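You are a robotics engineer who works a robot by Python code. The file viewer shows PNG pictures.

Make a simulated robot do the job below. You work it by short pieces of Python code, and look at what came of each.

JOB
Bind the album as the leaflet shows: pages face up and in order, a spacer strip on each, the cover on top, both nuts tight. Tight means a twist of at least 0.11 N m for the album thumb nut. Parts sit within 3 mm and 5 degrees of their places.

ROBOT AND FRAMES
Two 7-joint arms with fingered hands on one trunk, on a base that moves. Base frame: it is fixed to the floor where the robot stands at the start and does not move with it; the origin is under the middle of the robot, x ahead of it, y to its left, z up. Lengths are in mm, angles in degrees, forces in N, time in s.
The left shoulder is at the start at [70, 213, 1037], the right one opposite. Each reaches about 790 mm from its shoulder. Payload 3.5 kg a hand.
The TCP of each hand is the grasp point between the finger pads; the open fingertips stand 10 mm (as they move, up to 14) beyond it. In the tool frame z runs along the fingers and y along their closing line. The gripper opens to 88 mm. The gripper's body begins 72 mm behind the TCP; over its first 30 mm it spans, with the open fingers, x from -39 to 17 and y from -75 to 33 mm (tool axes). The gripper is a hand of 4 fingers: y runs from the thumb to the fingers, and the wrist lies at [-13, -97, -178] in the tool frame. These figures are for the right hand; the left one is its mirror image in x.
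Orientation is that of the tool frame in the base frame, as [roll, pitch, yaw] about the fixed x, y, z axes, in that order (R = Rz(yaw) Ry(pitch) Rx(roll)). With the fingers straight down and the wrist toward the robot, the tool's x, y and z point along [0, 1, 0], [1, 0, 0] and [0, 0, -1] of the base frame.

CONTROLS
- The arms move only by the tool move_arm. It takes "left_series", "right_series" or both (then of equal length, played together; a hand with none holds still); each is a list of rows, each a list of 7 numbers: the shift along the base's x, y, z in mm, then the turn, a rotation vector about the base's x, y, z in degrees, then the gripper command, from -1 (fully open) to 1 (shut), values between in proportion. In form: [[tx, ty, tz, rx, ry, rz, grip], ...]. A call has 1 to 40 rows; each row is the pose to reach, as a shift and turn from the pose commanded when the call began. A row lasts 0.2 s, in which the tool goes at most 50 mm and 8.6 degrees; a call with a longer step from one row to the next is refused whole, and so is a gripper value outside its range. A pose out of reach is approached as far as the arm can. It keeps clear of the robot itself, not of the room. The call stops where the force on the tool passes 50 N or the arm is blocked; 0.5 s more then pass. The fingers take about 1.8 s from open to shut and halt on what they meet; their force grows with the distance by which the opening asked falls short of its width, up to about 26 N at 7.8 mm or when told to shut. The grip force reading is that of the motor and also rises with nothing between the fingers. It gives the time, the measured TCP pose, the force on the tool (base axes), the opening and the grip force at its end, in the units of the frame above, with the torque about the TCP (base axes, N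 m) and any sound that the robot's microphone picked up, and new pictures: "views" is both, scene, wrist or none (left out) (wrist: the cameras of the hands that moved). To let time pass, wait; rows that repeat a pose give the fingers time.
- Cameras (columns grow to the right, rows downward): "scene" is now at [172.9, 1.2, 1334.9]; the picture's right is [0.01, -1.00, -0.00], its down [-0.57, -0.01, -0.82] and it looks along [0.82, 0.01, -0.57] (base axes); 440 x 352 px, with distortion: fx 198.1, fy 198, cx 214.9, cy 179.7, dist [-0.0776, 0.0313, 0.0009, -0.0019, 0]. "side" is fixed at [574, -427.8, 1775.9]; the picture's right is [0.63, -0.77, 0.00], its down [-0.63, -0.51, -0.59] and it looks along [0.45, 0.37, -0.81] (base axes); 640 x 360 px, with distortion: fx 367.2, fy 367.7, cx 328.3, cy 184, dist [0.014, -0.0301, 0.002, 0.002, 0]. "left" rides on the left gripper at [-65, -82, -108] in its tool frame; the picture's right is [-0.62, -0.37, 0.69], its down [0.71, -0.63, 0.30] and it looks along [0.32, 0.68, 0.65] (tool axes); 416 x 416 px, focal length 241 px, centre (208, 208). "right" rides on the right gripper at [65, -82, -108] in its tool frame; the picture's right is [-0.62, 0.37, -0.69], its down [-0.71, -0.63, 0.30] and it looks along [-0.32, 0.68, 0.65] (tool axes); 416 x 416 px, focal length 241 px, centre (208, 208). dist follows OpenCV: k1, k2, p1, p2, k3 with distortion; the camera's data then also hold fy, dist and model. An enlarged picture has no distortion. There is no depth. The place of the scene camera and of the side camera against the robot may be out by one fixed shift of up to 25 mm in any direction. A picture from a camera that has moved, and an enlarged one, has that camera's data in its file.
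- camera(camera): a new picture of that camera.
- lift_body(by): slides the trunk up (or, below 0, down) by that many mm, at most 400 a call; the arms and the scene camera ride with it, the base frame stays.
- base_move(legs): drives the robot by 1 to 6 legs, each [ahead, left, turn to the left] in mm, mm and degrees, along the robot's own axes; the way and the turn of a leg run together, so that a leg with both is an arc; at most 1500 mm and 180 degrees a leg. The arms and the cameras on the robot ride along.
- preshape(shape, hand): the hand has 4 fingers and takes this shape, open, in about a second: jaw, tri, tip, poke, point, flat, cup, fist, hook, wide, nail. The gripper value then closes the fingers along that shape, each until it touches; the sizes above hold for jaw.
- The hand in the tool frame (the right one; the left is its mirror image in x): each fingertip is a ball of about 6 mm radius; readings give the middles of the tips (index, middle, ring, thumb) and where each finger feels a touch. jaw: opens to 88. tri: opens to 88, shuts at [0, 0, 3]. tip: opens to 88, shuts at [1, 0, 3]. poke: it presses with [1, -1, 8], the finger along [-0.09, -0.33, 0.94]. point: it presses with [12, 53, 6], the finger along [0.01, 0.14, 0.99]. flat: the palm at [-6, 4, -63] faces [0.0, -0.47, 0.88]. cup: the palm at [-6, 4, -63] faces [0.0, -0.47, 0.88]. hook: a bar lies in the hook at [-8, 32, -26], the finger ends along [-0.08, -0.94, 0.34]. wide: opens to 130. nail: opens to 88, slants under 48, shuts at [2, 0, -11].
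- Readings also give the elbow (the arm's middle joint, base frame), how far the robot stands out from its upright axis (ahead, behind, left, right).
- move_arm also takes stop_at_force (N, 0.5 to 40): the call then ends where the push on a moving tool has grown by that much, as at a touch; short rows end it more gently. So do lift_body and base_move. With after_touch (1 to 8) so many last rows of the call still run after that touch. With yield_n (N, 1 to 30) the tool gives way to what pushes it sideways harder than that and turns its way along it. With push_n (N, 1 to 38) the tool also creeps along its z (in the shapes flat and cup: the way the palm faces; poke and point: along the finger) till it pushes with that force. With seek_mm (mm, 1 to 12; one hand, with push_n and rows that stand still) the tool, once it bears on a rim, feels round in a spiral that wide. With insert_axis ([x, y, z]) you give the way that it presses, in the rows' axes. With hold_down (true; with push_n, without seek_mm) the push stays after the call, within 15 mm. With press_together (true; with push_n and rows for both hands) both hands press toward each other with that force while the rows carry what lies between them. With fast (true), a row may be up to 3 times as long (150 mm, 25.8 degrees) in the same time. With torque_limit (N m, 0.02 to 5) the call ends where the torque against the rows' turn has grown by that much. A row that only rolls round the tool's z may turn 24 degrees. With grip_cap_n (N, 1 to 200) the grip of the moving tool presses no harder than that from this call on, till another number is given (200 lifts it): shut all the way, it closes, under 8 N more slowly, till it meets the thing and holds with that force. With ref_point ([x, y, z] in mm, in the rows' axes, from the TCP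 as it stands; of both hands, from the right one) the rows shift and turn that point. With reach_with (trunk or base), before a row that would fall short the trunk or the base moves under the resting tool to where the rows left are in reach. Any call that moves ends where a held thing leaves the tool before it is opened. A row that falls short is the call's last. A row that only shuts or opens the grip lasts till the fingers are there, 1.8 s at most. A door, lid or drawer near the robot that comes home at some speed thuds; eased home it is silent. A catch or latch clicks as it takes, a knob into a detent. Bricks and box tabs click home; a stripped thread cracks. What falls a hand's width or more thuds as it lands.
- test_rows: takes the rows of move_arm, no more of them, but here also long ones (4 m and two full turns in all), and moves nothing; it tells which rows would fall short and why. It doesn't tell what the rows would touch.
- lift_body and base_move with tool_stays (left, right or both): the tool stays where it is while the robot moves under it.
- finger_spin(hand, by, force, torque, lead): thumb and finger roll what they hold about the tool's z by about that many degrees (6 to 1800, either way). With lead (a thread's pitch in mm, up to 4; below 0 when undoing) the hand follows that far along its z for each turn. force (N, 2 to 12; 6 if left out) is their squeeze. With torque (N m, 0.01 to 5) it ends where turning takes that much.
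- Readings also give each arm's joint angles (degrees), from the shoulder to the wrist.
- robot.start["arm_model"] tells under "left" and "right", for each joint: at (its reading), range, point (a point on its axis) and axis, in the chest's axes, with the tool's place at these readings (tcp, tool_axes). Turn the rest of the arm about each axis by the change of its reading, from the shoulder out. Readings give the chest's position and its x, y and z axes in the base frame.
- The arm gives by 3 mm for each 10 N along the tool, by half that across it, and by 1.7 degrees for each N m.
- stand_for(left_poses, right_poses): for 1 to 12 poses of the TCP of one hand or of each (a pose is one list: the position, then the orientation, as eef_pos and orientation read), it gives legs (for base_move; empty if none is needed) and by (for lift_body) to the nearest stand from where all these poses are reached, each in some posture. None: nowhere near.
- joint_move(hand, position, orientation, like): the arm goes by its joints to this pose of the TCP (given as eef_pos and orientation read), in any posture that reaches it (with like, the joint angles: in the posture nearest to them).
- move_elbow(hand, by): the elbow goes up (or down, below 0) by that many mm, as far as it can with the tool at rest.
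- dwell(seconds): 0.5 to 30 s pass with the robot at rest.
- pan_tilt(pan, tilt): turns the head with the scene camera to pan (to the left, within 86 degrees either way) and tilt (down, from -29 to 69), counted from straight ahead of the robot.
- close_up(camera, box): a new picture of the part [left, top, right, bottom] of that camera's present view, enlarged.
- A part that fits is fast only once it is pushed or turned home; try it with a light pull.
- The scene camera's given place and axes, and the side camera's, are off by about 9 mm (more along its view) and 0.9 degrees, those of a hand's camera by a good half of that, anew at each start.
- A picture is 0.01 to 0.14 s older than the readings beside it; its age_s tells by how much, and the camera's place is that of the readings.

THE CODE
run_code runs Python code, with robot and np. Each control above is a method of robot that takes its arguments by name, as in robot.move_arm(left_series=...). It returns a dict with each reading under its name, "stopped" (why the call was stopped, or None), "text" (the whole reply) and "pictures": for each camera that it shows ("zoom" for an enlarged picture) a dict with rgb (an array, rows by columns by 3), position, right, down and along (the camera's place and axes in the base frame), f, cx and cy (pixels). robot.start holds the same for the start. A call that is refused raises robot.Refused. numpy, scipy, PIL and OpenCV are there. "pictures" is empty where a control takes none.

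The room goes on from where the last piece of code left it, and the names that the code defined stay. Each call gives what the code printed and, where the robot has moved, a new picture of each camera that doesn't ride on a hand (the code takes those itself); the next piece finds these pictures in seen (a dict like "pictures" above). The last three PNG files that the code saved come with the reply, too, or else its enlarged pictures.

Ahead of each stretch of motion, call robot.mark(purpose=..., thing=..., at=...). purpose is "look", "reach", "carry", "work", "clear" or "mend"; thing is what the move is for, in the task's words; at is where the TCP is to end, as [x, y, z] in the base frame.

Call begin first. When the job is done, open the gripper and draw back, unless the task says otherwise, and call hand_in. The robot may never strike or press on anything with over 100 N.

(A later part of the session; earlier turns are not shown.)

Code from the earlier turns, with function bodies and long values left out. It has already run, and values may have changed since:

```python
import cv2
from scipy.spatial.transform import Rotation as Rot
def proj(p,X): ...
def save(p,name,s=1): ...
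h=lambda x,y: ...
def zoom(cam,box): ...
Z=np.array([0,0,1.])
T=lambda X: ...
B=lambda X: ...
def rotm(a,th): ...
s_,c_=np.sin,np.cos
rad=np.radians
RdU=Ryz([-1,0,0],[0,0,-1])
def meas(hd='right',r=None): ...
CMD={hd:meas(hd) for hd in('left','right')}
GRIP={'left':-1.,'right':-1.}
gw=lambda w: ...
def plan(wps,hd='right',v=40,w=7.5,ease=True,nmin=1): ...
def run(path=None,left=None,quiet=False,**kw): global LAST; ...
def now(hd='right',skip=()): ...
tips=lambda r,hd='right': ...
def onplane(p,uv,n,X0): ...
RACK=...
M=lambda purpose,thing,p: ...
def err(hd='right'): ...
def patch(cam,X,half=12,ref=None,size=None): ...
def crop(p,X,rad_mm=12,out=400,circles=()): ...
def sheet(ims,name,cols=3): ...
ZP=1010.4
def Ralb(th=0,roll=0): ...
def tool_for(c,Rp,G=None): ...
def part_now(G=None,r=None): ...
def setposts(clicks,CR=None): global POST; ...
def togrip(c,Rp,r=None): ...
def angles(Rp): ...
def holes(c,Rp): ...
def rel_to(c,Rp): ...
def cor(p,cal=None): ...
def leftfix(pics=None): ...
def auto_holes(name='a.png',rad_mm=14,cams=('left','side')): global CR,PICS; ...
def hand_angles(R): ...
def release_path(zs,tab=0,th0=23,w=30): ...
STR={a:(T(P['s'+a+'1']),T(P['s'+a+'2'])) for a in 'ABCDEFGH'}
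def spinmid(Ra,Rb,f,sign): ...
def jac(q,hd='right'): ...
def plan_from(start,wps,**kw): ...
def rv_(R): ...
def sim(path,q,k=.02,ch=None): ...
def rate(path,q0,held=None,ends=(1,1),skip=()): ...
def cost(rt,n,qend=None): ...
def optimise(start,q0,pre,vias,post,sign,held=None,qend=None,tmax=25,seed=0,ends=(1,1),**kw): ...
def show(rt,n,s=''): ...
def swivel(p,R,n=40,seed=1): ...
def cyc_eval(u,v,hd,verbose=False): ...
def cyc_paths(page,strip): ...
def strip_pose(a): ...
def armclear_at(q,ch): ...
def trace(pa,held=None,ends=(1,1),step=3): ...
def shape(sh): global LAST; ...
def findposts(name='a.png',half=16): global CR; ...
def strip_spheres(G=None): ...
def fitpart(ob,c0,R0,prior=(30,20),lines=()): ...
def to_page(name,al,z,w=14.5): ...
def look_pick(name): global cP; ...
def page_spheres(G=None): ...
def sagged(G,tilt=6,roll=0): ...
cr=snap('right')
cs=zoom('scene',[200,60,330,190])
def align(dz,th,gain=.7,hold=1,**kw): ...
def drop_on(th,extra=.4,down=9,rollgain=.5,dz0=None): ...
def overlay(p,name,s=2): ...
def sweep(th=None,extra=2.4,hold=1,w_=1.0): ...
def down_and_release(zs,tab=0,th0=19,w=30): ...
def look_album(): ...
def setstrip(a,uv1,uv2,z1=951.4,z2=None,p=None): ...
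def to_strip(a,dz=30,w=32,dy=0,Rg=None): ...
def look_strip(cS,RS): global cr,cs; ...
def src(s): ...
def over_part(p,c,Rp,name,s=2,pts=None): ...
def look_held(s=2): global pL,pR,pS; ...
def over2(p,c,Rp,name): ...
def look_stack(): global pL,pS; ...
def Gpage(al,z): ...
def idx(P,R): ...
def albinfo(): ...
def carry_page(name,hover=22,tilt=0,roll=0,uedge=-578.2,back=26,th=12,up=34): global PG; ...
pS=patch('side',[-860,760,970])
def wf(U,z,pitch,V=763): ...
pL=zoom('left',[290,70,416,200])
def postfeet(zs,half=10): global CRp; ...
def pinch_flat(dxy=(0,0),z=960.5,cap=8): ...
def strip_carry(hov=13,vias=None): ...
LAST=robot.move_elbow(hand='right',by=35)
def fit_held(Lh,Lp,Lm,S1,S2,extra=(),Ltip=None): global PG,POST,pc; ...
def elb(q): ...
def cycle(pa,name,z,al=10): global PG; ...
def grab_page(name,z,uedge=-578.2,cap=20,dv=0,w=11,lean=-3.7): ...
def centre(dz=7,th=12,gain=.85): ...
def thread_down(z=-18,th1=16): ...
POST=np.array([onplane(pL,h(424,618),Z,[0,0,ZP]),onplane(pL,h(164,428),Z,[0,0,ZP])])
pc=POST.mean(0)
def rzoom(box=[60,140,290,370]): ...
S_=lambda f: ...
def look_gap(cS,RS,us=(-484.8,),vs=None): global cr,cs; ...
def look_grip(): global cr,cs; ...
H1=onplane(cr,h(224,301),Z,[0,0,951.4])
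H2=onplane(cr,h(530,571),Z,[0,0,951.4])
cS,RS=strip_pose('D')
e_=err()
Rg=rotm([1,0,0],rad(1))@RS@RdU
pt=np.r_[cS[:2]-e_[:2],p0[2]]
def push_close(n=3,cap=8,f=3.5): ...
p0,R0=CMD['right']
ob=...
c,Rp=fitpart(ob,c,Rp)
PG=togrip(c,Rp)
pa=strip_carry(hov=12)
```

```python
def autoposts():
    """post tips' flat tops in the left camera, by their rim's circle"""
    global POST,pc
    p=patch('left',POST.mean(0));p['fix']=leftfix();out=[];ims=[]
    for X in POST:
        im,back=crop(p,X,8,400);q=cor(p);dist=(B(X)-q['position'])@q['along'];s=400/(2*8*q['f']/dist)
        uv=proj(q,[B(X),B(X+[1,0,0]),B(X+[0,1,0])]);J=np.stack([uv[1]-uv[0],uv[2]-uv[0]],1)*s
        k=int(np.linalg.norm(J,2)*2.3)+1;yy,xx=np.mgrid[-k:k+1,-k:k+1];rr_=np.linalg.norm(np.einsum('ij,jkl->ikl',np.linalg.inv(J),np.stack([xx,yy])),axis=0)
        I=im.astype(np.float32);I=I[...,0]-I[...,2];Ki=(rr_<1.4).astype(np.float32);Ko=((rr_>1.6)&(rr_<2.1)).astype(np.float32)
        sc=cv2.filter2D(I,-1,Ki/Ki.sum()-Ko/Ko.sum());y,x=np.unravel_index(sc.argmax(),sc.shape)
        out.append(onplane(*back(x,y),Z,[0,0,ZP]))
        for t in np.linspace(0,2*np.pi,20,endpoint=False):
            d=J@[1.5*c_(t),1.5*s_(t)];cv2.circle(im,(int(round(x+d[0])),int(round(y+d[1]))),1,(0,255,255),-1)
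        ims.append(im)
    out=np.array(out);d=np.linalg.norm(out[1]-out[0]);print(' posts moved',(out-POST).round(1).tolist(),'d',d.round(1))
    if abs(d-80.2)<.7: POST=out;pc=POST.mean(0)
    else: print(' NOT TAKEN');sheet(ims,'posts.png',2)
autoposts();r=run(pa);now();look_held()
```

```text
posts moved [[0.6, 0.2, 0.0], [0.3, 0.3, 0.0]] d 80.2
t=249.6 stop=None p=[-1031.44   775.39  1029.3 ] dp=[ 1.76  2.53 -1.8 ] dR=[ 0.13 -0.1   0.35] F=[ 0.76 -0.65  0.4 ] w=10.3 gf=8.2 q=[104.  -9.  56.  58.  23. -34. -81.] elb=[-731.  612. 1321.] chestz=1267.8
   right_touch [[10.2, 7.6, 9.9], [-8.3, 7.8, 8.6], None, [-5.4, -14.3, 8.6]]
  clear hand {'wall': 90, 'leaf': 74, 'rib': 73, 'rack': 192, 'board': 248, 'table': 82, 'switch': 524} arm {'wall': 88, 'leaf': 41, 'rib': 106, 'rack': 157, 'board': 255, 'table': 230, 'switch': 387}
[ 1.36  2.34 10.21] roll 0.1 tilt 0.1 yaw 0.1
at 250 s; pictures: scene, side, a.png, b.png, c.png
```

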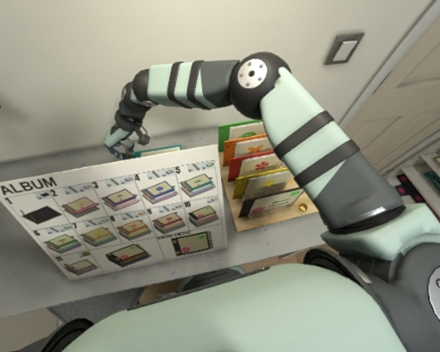

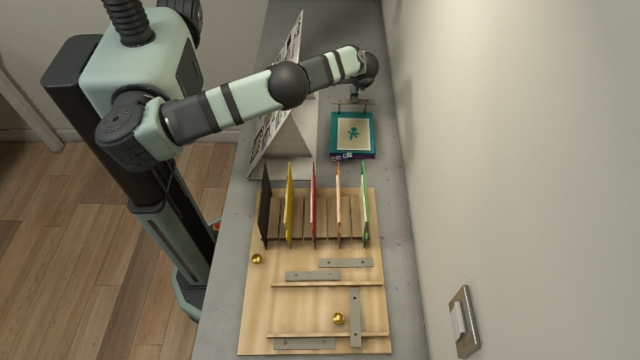

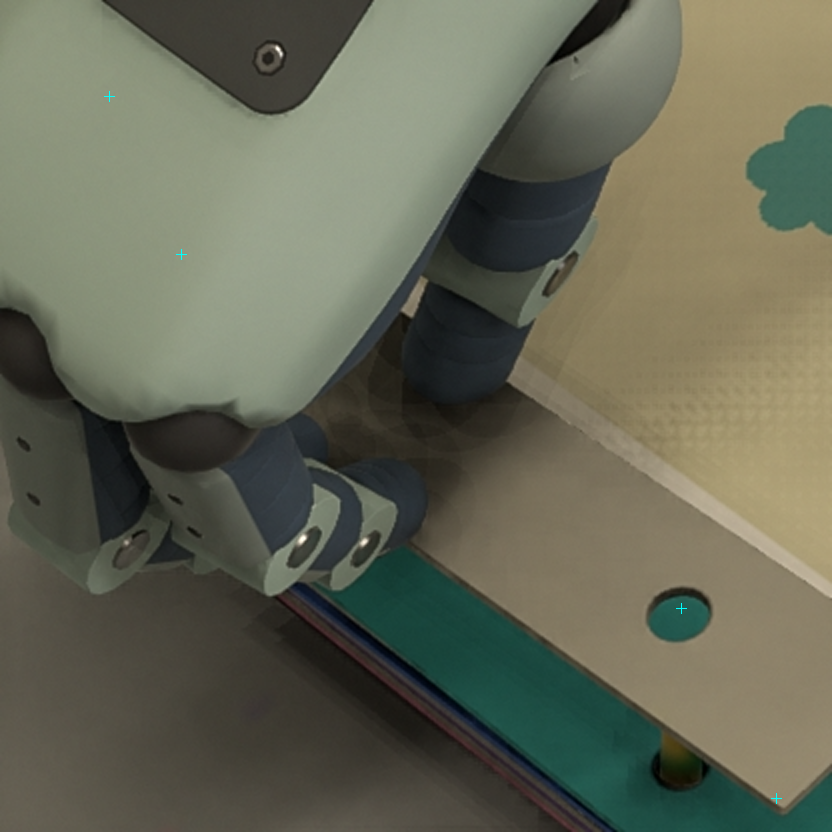

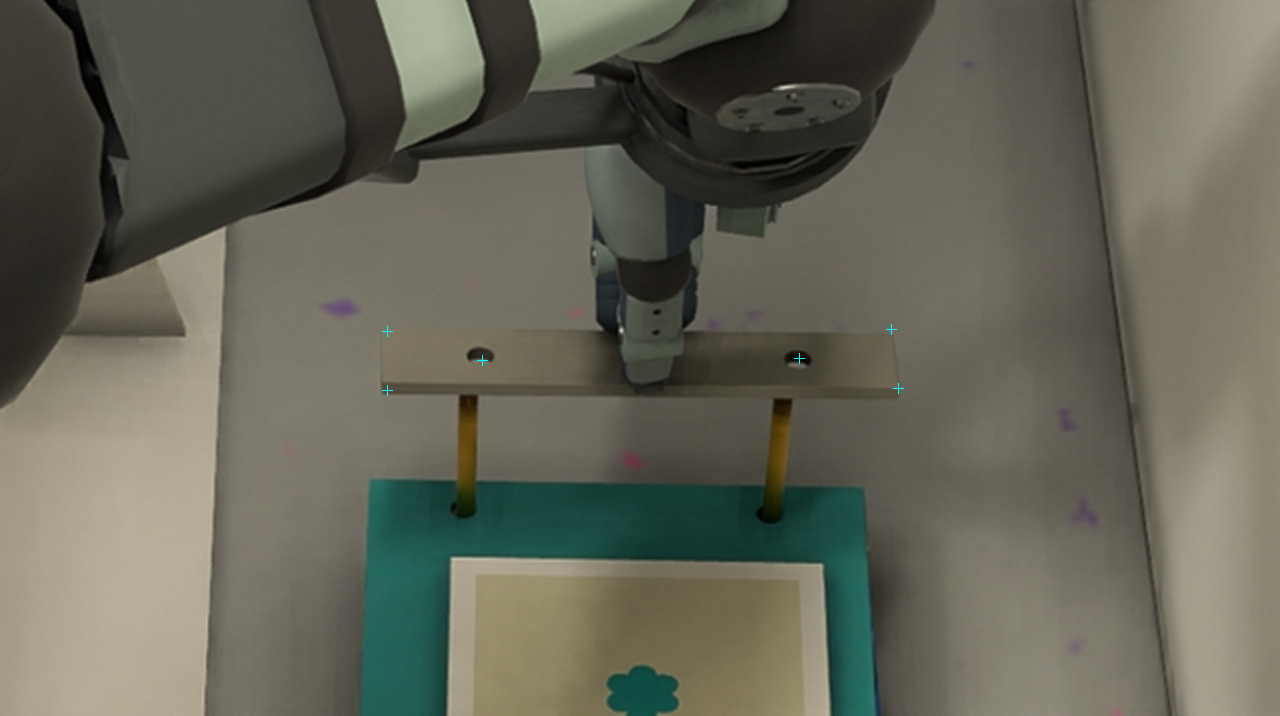

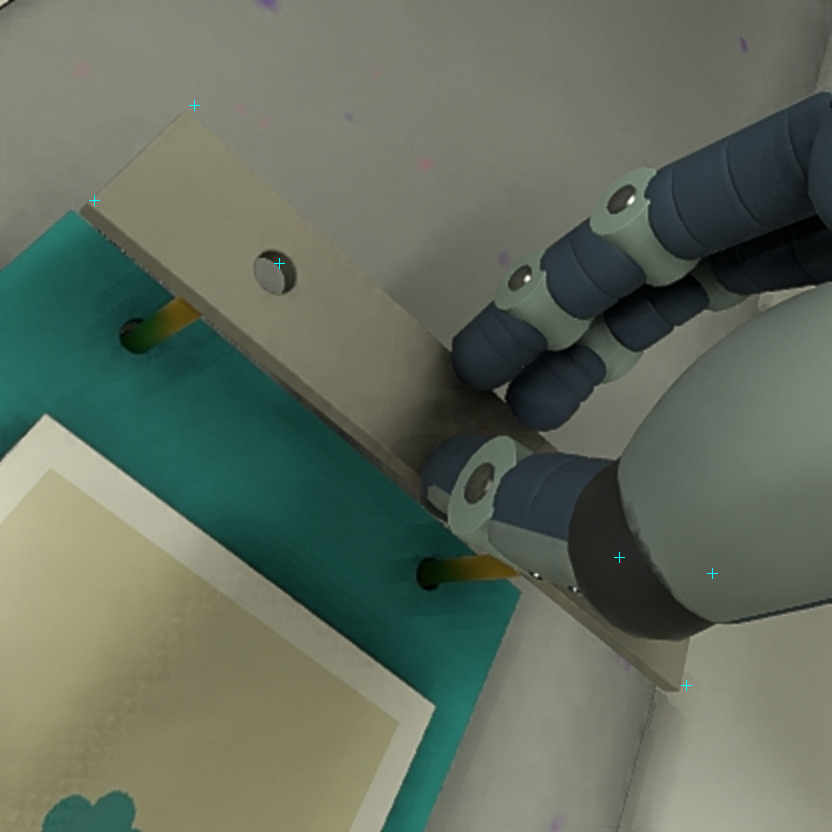

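```python
c,Rp=fit_held((679,614),[(515,386),(820,592)],[(420,549),(600,678),(760,792)],(480,355),(797,358),[(pL,(783,807),(-11,-64,0),.6),(pS,(381,384),(11,-64,0),.7),(pS,(898,389),(11,64,0),.7)])
e=Rot.from_matrix(Ralb().T@Rp).as_euler('xyz',degrees=True)
pa=plan([rel_to(pc+[0,-.2,5.2],Ralb(-e[1]*.7))],v=3,w=1.5,ease=False);r=run(pa);look_held()
```

```text
fit res [0.2 0.  0.1 0.7 1.1 0.8] [-0.   0.   0.1  0.  -0. ]
[ 0.22  1.68 10.23] roll -1.1 tilt 0.4 yaw 0.3 [[0.4, 1.8, 11.0], [-0.0, 1.6, 9.4]]
t=250.3 stop=None p=[-1032.37   771.2   1023.6 ] dp=[ 1.03  0.38 -2.51] dR=[-0.09 -0.08  0.17] F=[-0.23 -0.59 -0.3 ] w=10.3 gf=7.7 q=[104.  -8.  56.  61.  22. -31. -81.] elb=[-727.  609. 1321.] chestz=1267.8
   right_touch [[10.8, 7.1, 9.3], [-7.7, 7.5, 8.9], None, [-5.3, -13.2, 9.6]]
[-0.74 -2.39  4.5 ] roll -0.2 tilt 0.3 yaw -0.2
at 250 s; pictures: scene, side, a.png, b.png, c.png
```

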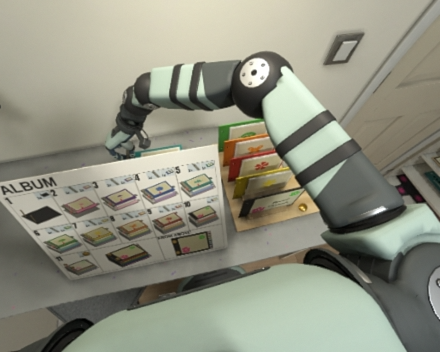

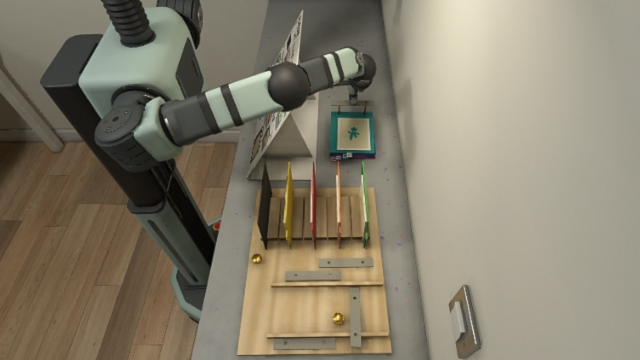

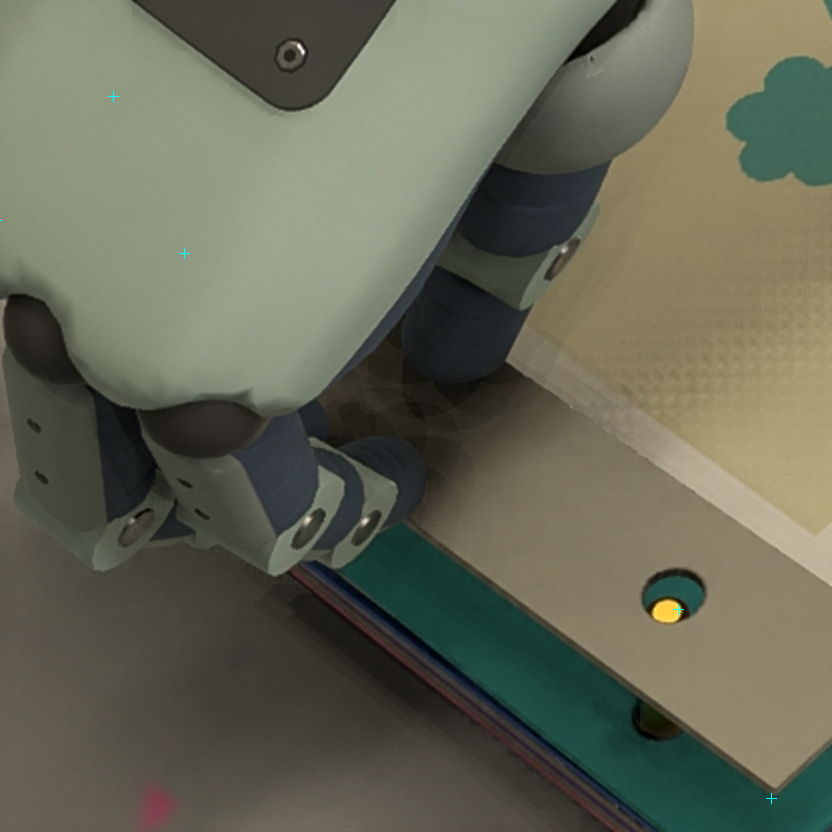

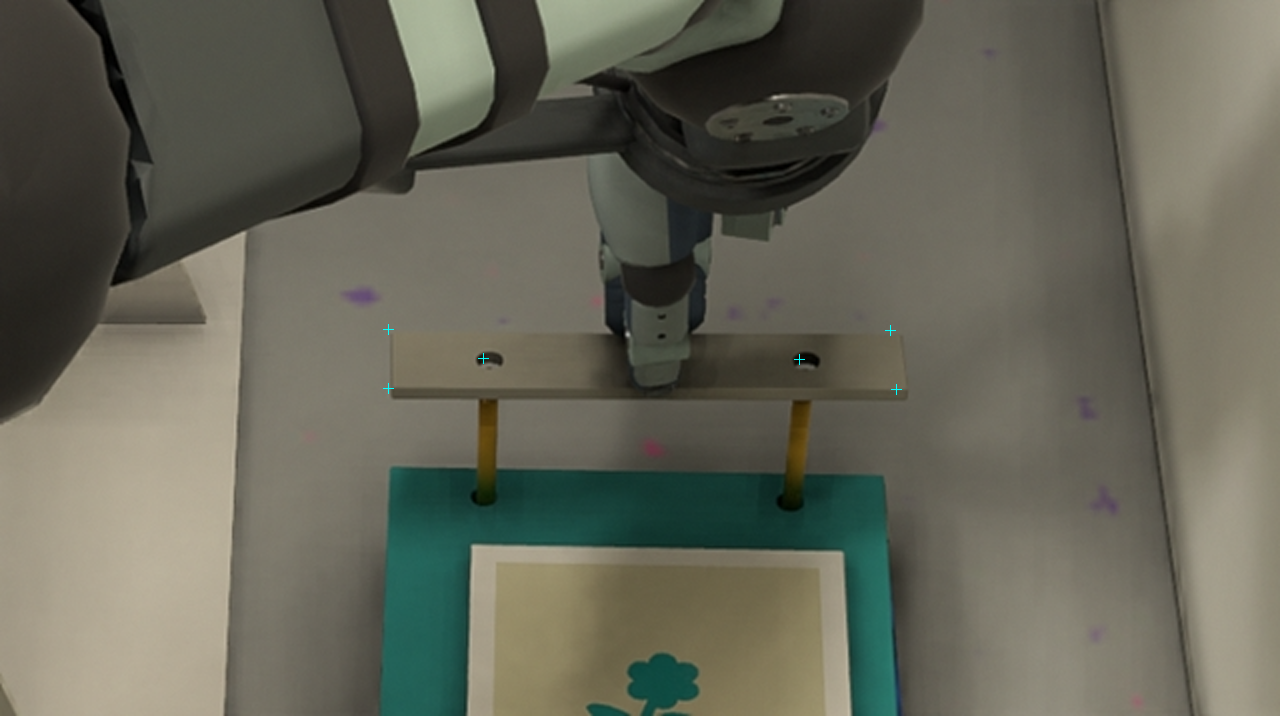

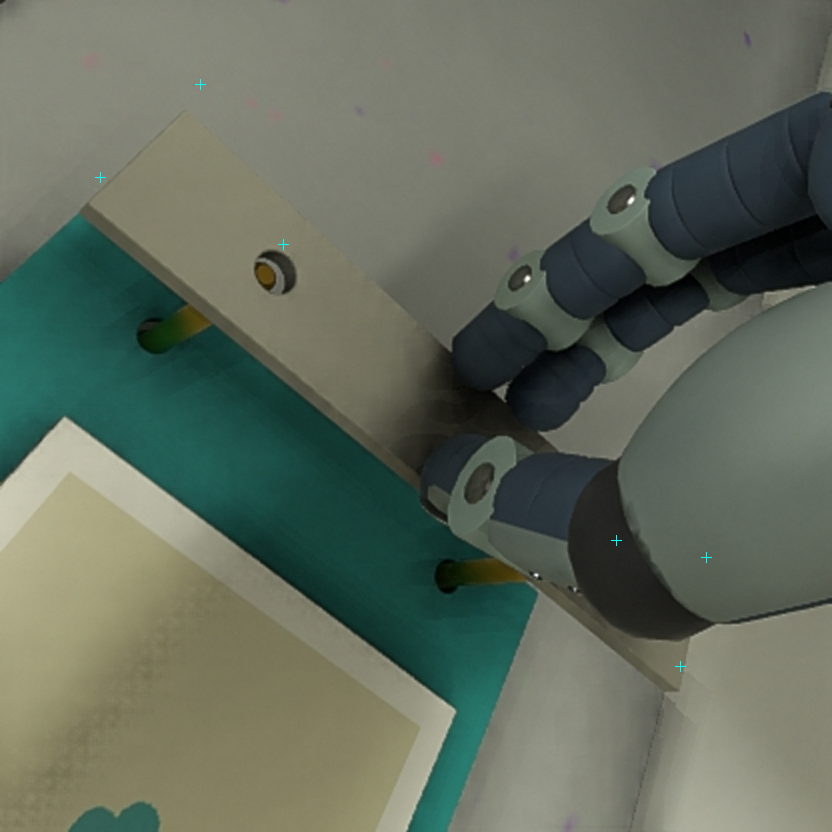

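```python
c,Rp=fit_held((674,595),[(512,364),(820,577)],[(415,526),(600,661),(760,778)],(489,359),(806,360),[(pL,(775,790),(-11,-64,0),.6),(pS,(390,388),(11,-64,0),.7),(pS,(906,390),(11,64,0),.7)],Ltip=(667,611))
def strip_down(c):
    d=(pc+[0,-.2,0]-c)*.7;p0,R0=CMD['right'];z0=c[2]-ZP
    pa=[(p0+[d[0],d[1],-x],R0,1.) for x in(z0-2.5,z0+1,z0+6,z0+13)];r=run(pa);now();look_stack()
if np.abs((holes(c,Rp)-POST)[:,:2]).max()<1.4: strip_down(c)
```

```text
front tip moved [-0.63 -0.5   0.  ]
  fit res [0.1 0.1 0.3 0.9 1.2 0.8] [-0.  -0.   0.2  0.  -0.1]
[ 0.03 -0.97  5.07] roll -0.4 tilt 2.1 yaw 0.0 [[0.0, -0.9, 5.3], [0.0, -1.1, 4.8]]
t=251.5 stop=None p=[-1031.63   770.83  1006.8 ] dp=[ 1.79 -0.52 -1.24] dR=[-0.09 -0.08  0.07] F=[ 0.51 -0.95  0.7 ] w=10.3 gf=8.4 q=[102.  -9.  55.  60.  21. -30. -82.] elb=[-729.  615. 1310.] chestz=1267.8
   right_touch [[9.2, 8.1, 8.6], [-6.6, 8.9, 8.4], None, [-5.5, -14.5, 9.6]]
  clear hand {'wall': 95, 'leaf': 83, 'rib': 63, 'rack': 178, 'board': 235, 'table': 60, 'switch': 524} arm {'wall': 93, 'leaf': 28, 'rib': 91, 'rack': 141, 'board': 236, 'table': 207, 'switch': 383}
at 252 s; pictures: scene, side, a.png, b.png
```

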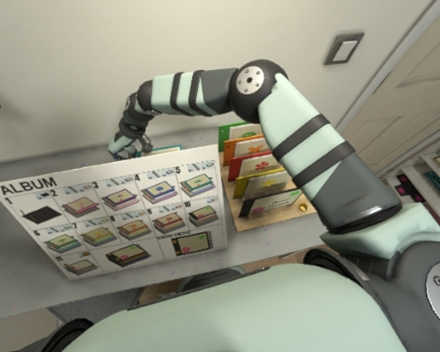

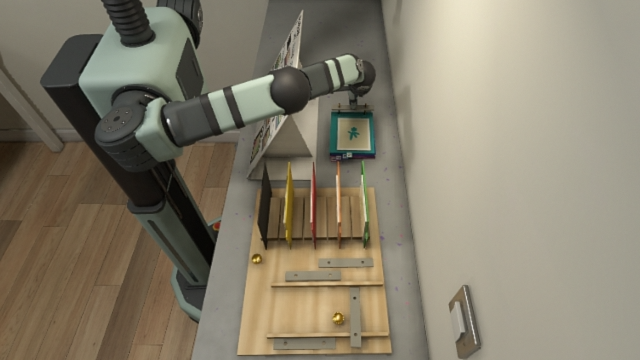

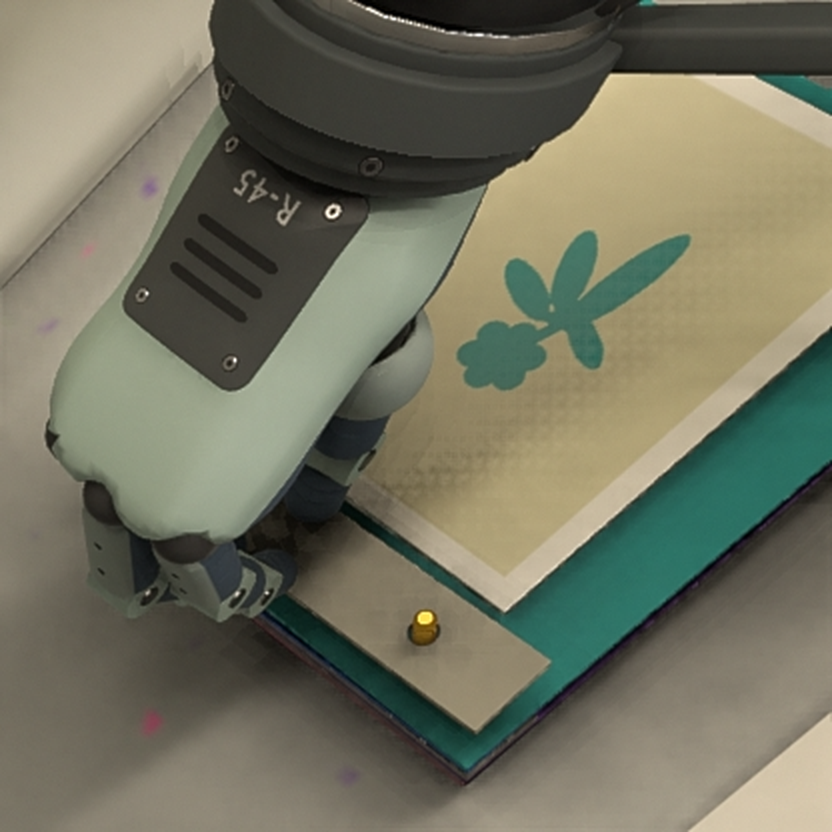

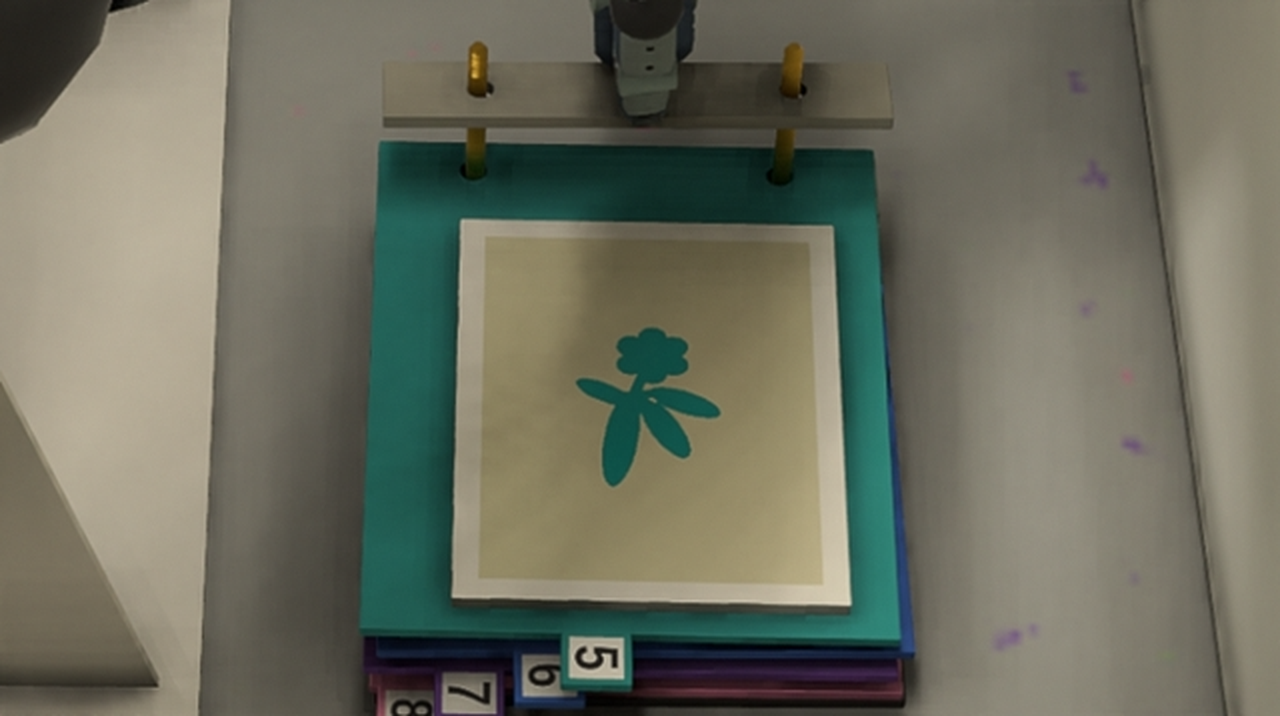

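```python
def strip_release(d=21):
    p0,R0=CMD['right'];pa=[(p0+[0,0,-x],R0,1.) for x in(d*.5,d)];r=run(pa+[(pa[-1][0],R0,gw(30))],grip_cap_n=200);now();look_stack()
strip_release()
cP=patch('side',[-570,RACK['green']-20,1020]);save(cP,'c.png',2)
```

```text
t=253.0 stop=None p=[-1033.8    773.06   985.4 ] dp=[-0.38  1.71 -1.64] dR=[-0.09 -0.08  0.17] F=[-0.15 -0.79 -0.7 ] w=28.9 gf=0.0 q=[ 99. -10.  54.  58.  20. -29. -82.] elb=[-736.  612. 1294.] chestz=1267.8
  clear hand {'wall': 95, 'leaf': 92, 'rib': 62, 'rack': 170, 'board': 222, 'table': 39, 'switch': 526} arm {'wall': 94, 'leaf': 15, 'rib': 77, 'rack': 128, 'board': 220, 'table': 186, 'switch': 384}
at 253 s; pictures: scene, side, a.png, b.png, c.png
```

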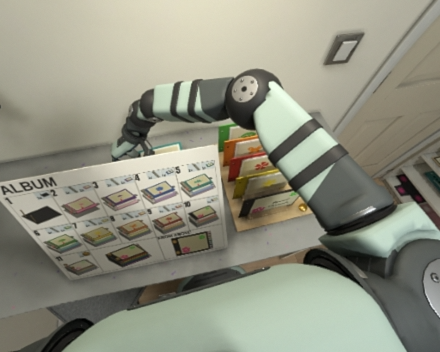

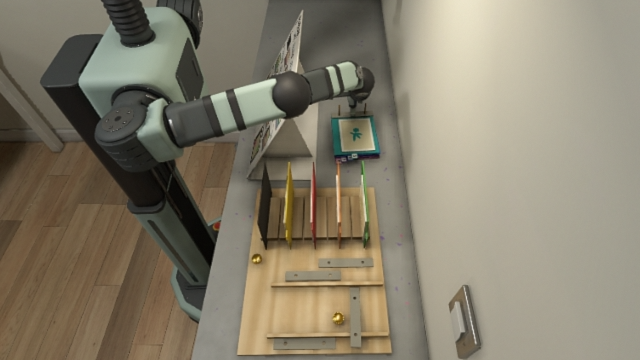

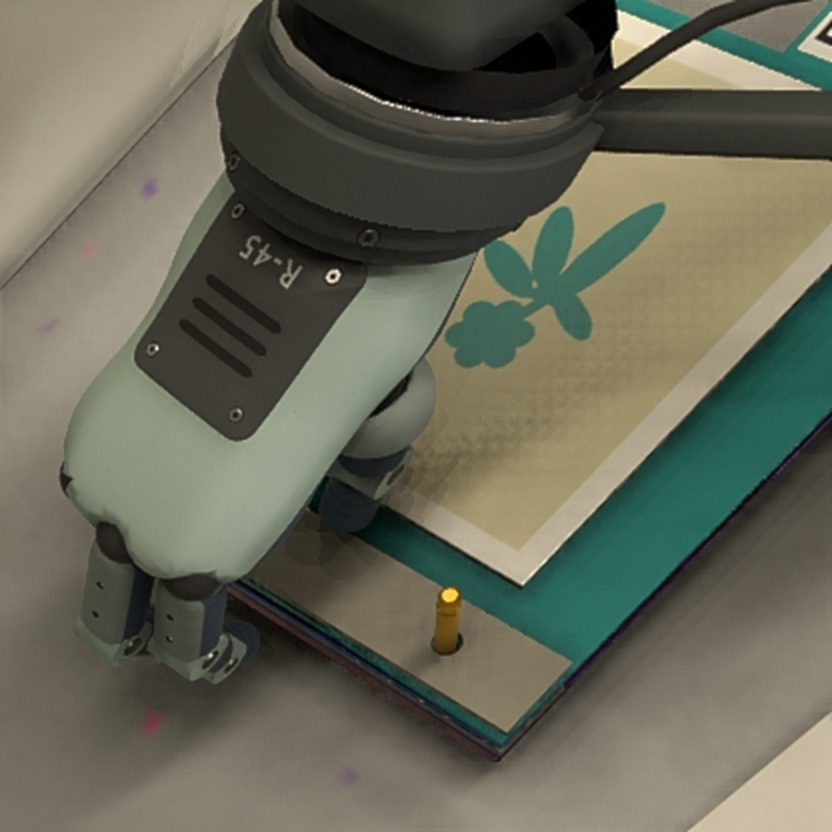

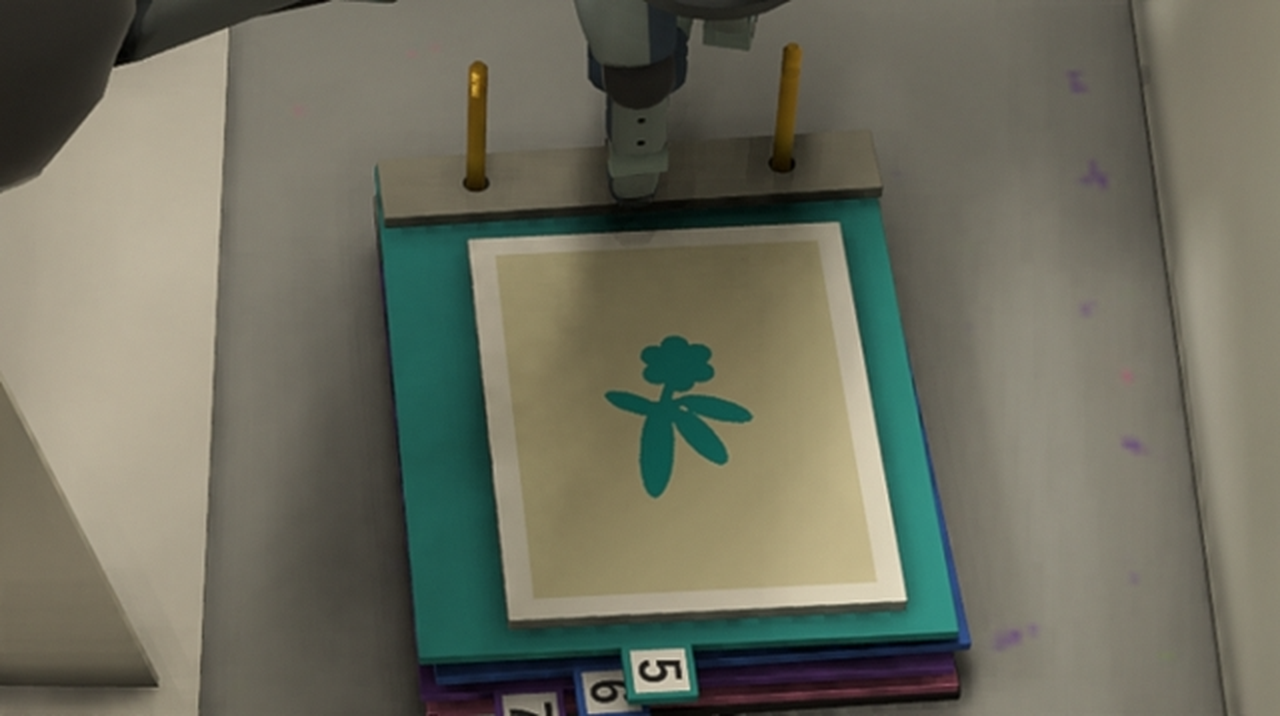

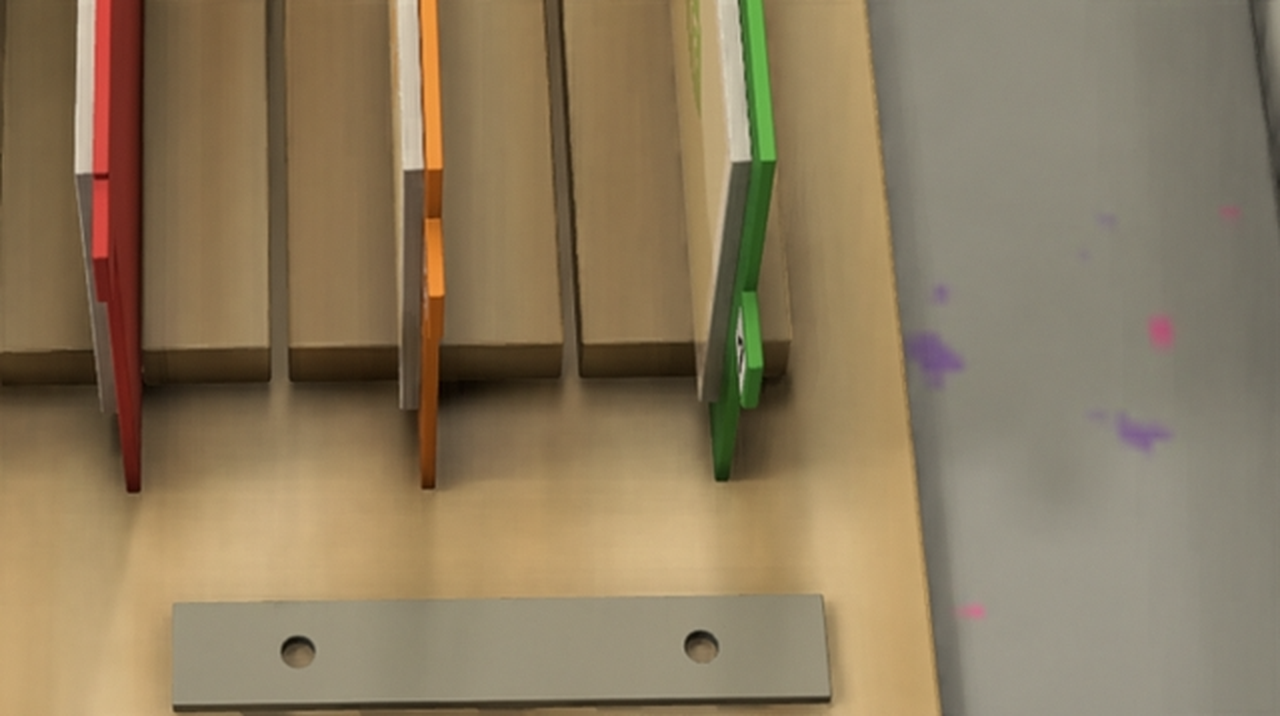

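```python
POST=np.array([onplane(pS,h(478,66),Z,[0,0,ZP]),onplane(pS,h(792,48),Z,[0,0,ZP])]);POST+=onplane(pL,h(450,595),Z,[0,0,ZP])-POST[0];pc=POST.mean(0);albinfo()
for n,a,b in(('green',(760,161),(715,480)),('orange',(426,168),(421,488)),('red',(94,175),(126,491))): print(n,onplane(cP,h(*a),Z,[0,0,1077.2]),onplane(cP,h(*b),Z,[0,0,947.6]))
def strip_release(d=21):
    p0,R0=CMD['right'];pa=[(p0+[0,0,-x],R0,1.) for x in(d*.5,d)];r=run(pa+[(pa[-1][0],R0,gw(30))]);now();look_stack()
for al in(10,7):
    pa=to_page('green',al,1008);cycle(pa,'green',1008,al)
```

```text
yaw 3.9 shift [-36.6    0.88] 36.6 [[-1023.83   730.77  1010.4 ]
 [-1029.25   810.66  1010.4 ]]
green [-579.8   777.48 1077.2 ] [-579.91  778.86  947.6 ]
orange [-579.16  717.03 1077.2 ] [-578.9   718.62  947.6 ]
red [-578.51  657.02 1077.2 ] [-579.01  658.26  947.6 ]
reach 21 rows; margin 14.0 err 0 step 10 {'wall': 56, 'leaf': 53, 'rib': 74, 'rack': 21, 'board': 33, 'table': 58, 'switch': 93} end q [ 54.  69.  82.  66. -35. -51. -10.]
   elbow [-393.  445. 1188.]
grab 6 rows; margin 49.0 err 0 step 3 {'wall': 86, 'leaf': 245, 'rib': 226, 'rack': 999, 'board': 14, 'table': 39, 'switch': 156} end q [ 60.  69.  76.  77. -32. -41. -15.]
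carry 22 rows; margin 12.0 err 0 step 11 {'wall': 20, 'leaf': 124, 'rib': 108, 'rack': 38, 'board': 89, 'table': 91, 'switch': 136} end q [ 93.  26.  82.  73.  57. -38.  47.]
   elbow [-561.  612. 1279.]
reach 21 rows; margin 14.0 err 0 step 10 {'wall': 56, 'leaf': 53, 'rib': 74, 'rack': 21, 'board': 26, 'table': 51, 'switch': 90} end q [ 49.  67.  89.  64. -37. -53.  -7.]
   elbow [-397.  445. 1175.]
grab 6 rows; margin 48.0 err 0 step 3 {'wall': 86, 'leaf': 245, 'rib': 226, 'rack': 999, 'board': 7, 'table': 32, 'switch': 158} end q [ 54.  67.  81.  75. -34. -43. -13.]
carry 22 rows; margin 12.0 err 0 step 11 {'wall': 25, 'leaf': 124, 'rib': 108, 'rack': 36, 'board': 89, 'table': 91, 'switch': 138} end q [ 91.  28.  85.  77.  57. -33.  50.]
   elbow [-550.  608. 1273.]
at 253 s; pictures: none, as the robot has not moved
```

```python
RACK['green']=778.9;RACK['orange']=718.6
pa=to_page('green',10,1009);M('reach','green page 4',[-590,RACK['green'],1009]);r=run(pa,grip_cap_n=20);now();look_pick('green');save(zoom('right',[60,140,290,370]),'a.png',2)
print([T(x) for x in tips(LAST)]);findposts('c.png',half=10)
```

```text
t=257.7 stop=None p=[-536.56  776.19 1009.7 ] dp=[ 1.44 -1.41 -2.3 ] dR=[ 0.28 -0.2   0.03] F=[-0.64  0.02 -0.4 ] w=12.7 gf=0.1 q=[ 52.  70.  87.  68. -30. -51. -14.] elb=[-390.  438. 1186.] chestz=1268.5
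  clear hand {'wall': 90, 'leaf': 331, 'rib': 274, 'rack': 14, 'board': 18, 'table': 43, 'switch': 154} arm {'wall': 178, 'leaf': 247, 'rib': 243, 'rack': 135, 'board': 24, 'table': 49, 'switch': 192}
[array([-542.09,  789.05, 1016.19]), array([-538.02,  789.63, 1001.99]), array([-488.07,  770.17,  997.66]), array([-539.28,  762.99, 1009.55])]
at 258 s; pictures: scene, side, b.png, a.png, c.png
```

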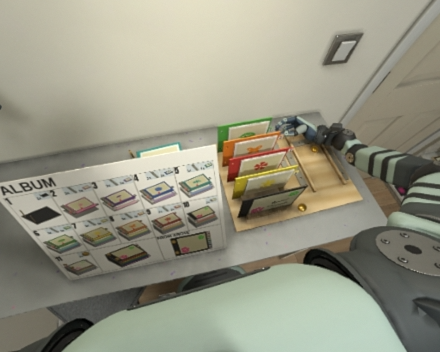

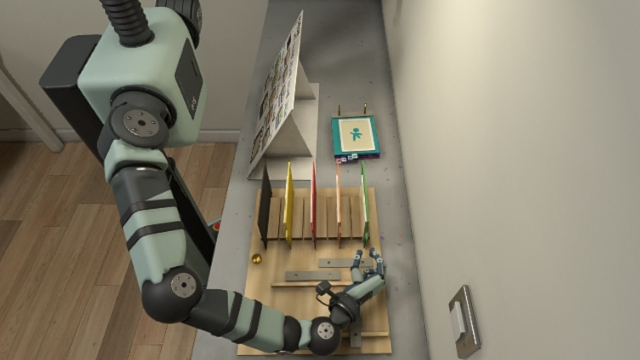

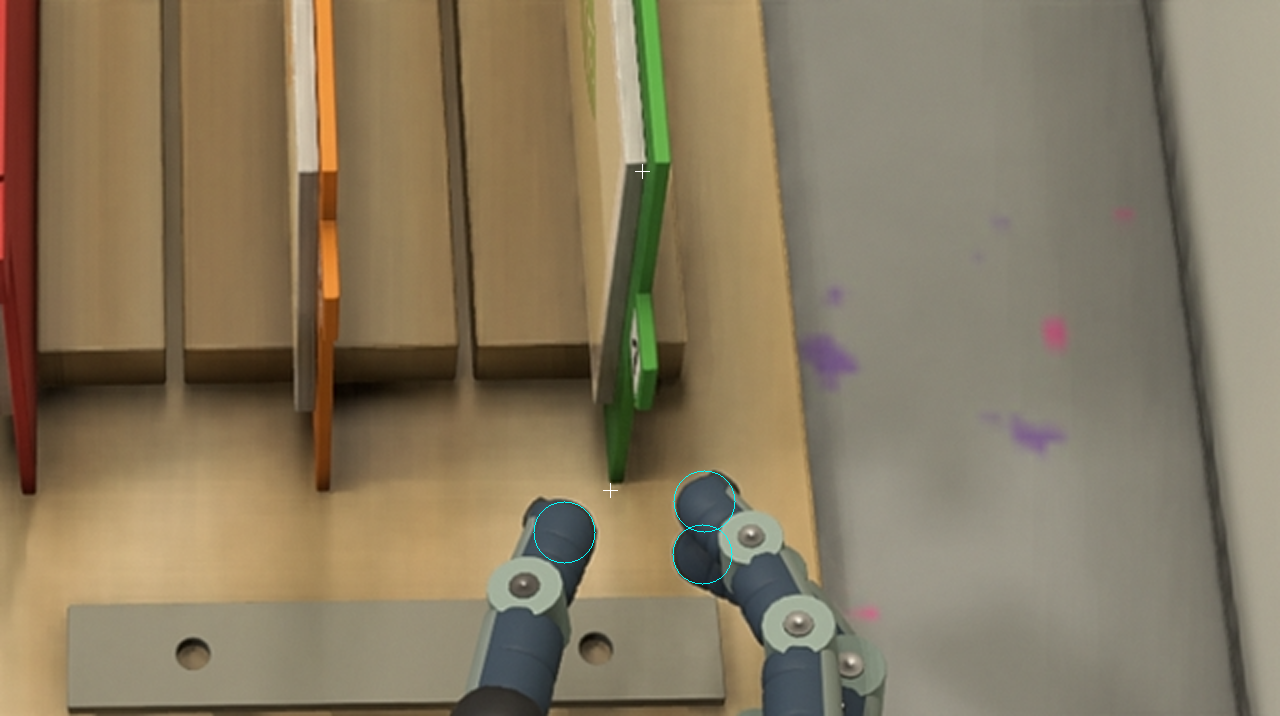

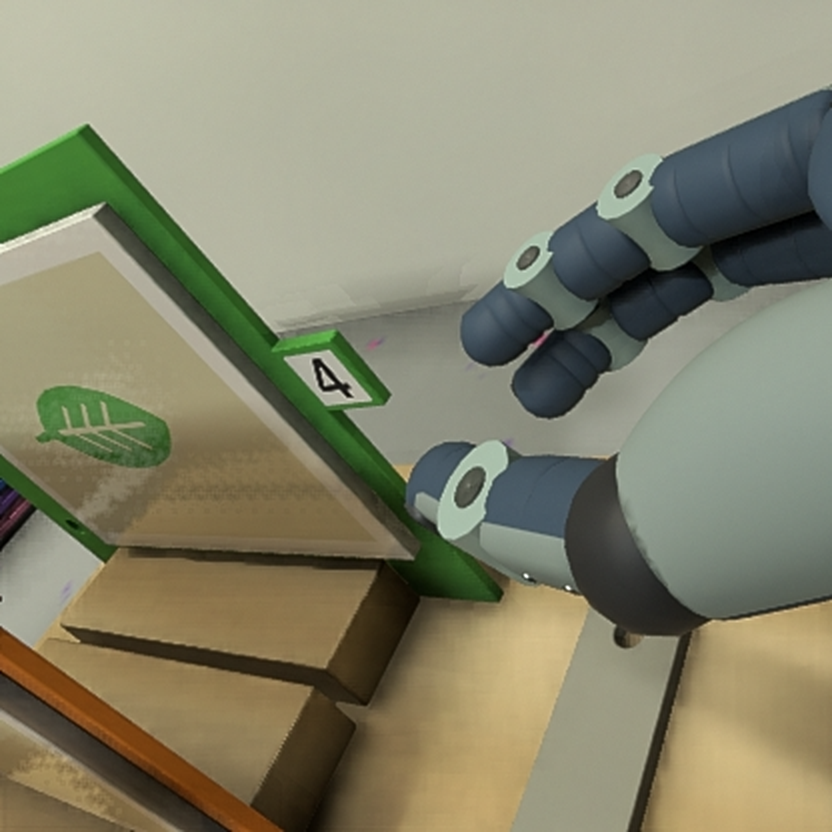

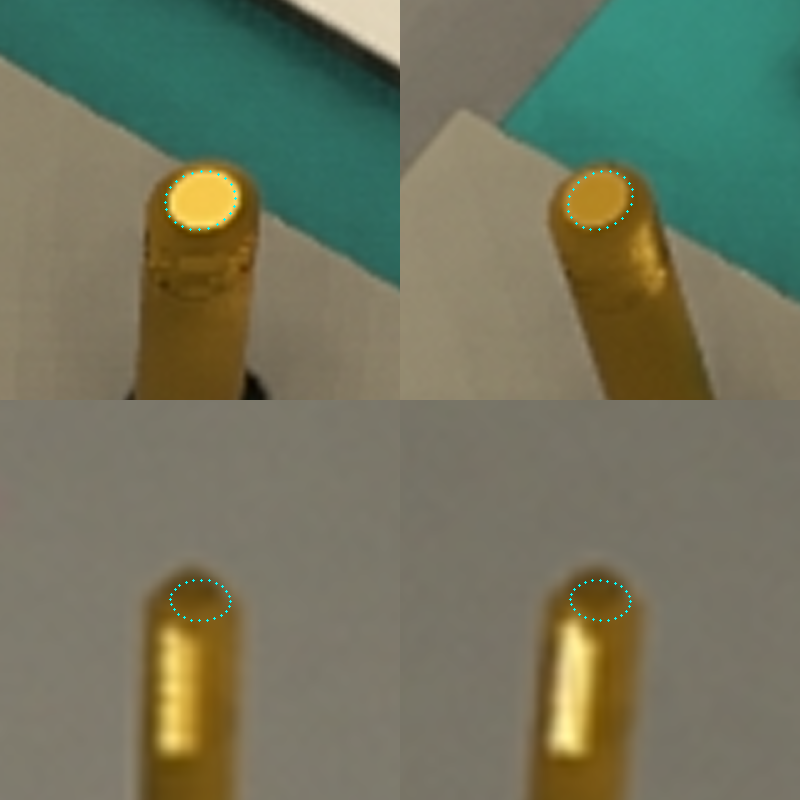

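```python
setposts([(202,199),(198,197)]);pc=POST.mean(0)
r=grab_page('green',1009,uedge=-580.3,lean=-1.4,w=14);look_pick('green')
pa=carry_page('green',uedge=-579.9,back=12,up=30)
```

```text
[[-1023.74   730.74  1010.4 ]
 [-1029.19   810.84  1010.4 ]] 80.29059596786905
t=259.8 stop=None p=[-590.87  780.71 1008.6 ] dp=[ 1.36  0.66 -2.7 ] dR=[ 0.28 -0.2   0.03] F=[0.25 0.45 0.8 ] w=12.8 gf=0.1 q=[ 53.  70.  88.  79. -24. -41. -21.] elb=[-388.  442. 1191.] chestz=1268.7
t=260.9 stop=None p=[-590.57  780.45 1008.4 ] dp=[ 1.67  0.4  -2.9 ] dR=[ 0.19 -0.2   0.02] F=[-0.76 -1.06 -0.1 ] w=0.2 gf=19.7 q=[ 53.  70.  88.  79. -24. -41. -21.] elb=[-388.  442. 1191.] chestz=1268.7
   left_mean force [0.05, 0.18, -0.26]
   right_mean force [-0.12, 0.03, 0.2]
   right_touch [[9.2, 2.5, 2.9], [-7.0, 3.5, 3.6], None, [0.2, -3.7, 3.0]]
[[9.2, 5.5, 4.4], [-6.9, 5.7, 2.6], [-21.0, -6.0, -48.0], [1.4, -8.1, 2.8]]
 24 rows; margin 4.0 err 0 step 10 {'wall': 19, 'leaf': 102, 'rib': 63, 'rack': 39, 'board': 89, 'table': 88, 'switch': 135} end q [ 90.  24.  88.  70.  63. -35.  42.]
  test: every row is in reach
at 261 s; pictures: scene, side, b.png
```

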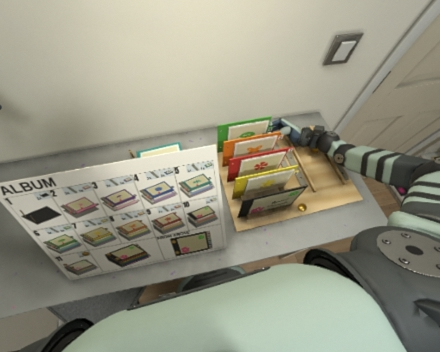

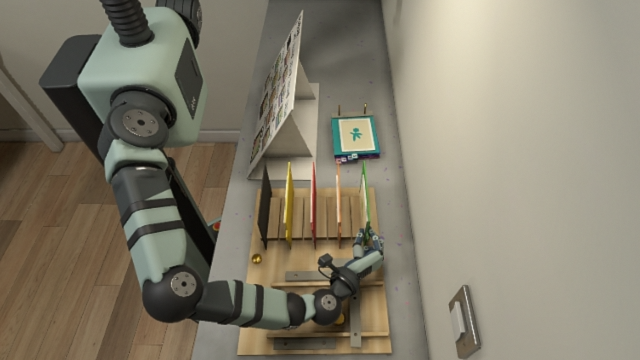

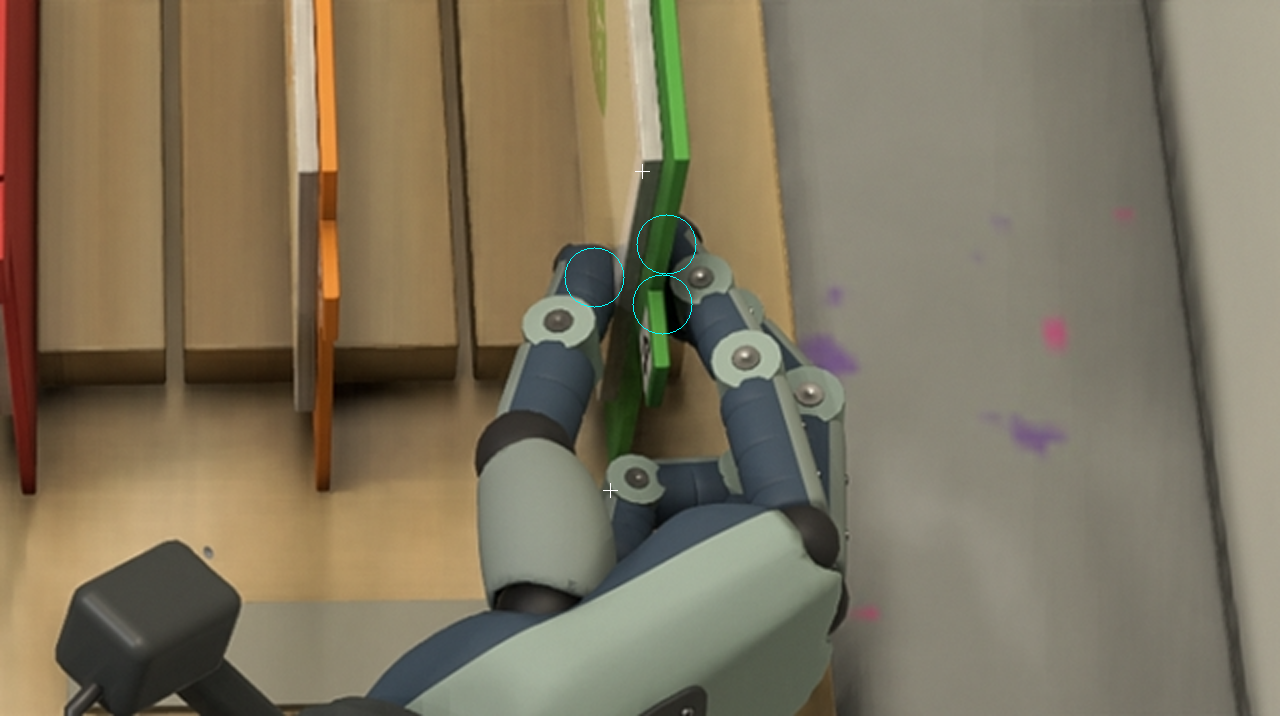

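```python
M('carry','green page 4',tool_for(np.r_[pc[:2],972],Ralb(19))[0]);r=run(pa);now()
cl=auto_holes(rad_mm=20);save(zoom('left',[290,70,416,200]),'b.png',2)
```

```text
t=267.0 stop=None p=[-882.93  776.38 1060.  ] dp=[-1.66 -0.08 -2.56] dR=[0.3  0.1  0.09] F=[-0.28 -0.02 -0.6 ] w=0.2 gf=20.0 q=[ 94.  26.  80.  74.  55. -38.  48.] elb=[-560.  609. 1281.] chestz=1266.1
   right_touch [[6.3, 3.0, 4.1], [-6.9, 3.0, 2.7], None, [0.4, -3.8, 2.4]]
  clear hand {'wall': 23, 'leaf': 147, 'rib': 110, 'rack': 49, 'board': 89, 'table': 93, 'switch': 317} arm {'wall': 63, 'leaf': 123, 'rib': 147, 'rack': 94, 'board': 187, 'table': 212, 'switch': 255}
 scores [1.5, 18.3, 6.3, 6.9]
at 267 s; pictures: scene, side, a.png, b.png
```

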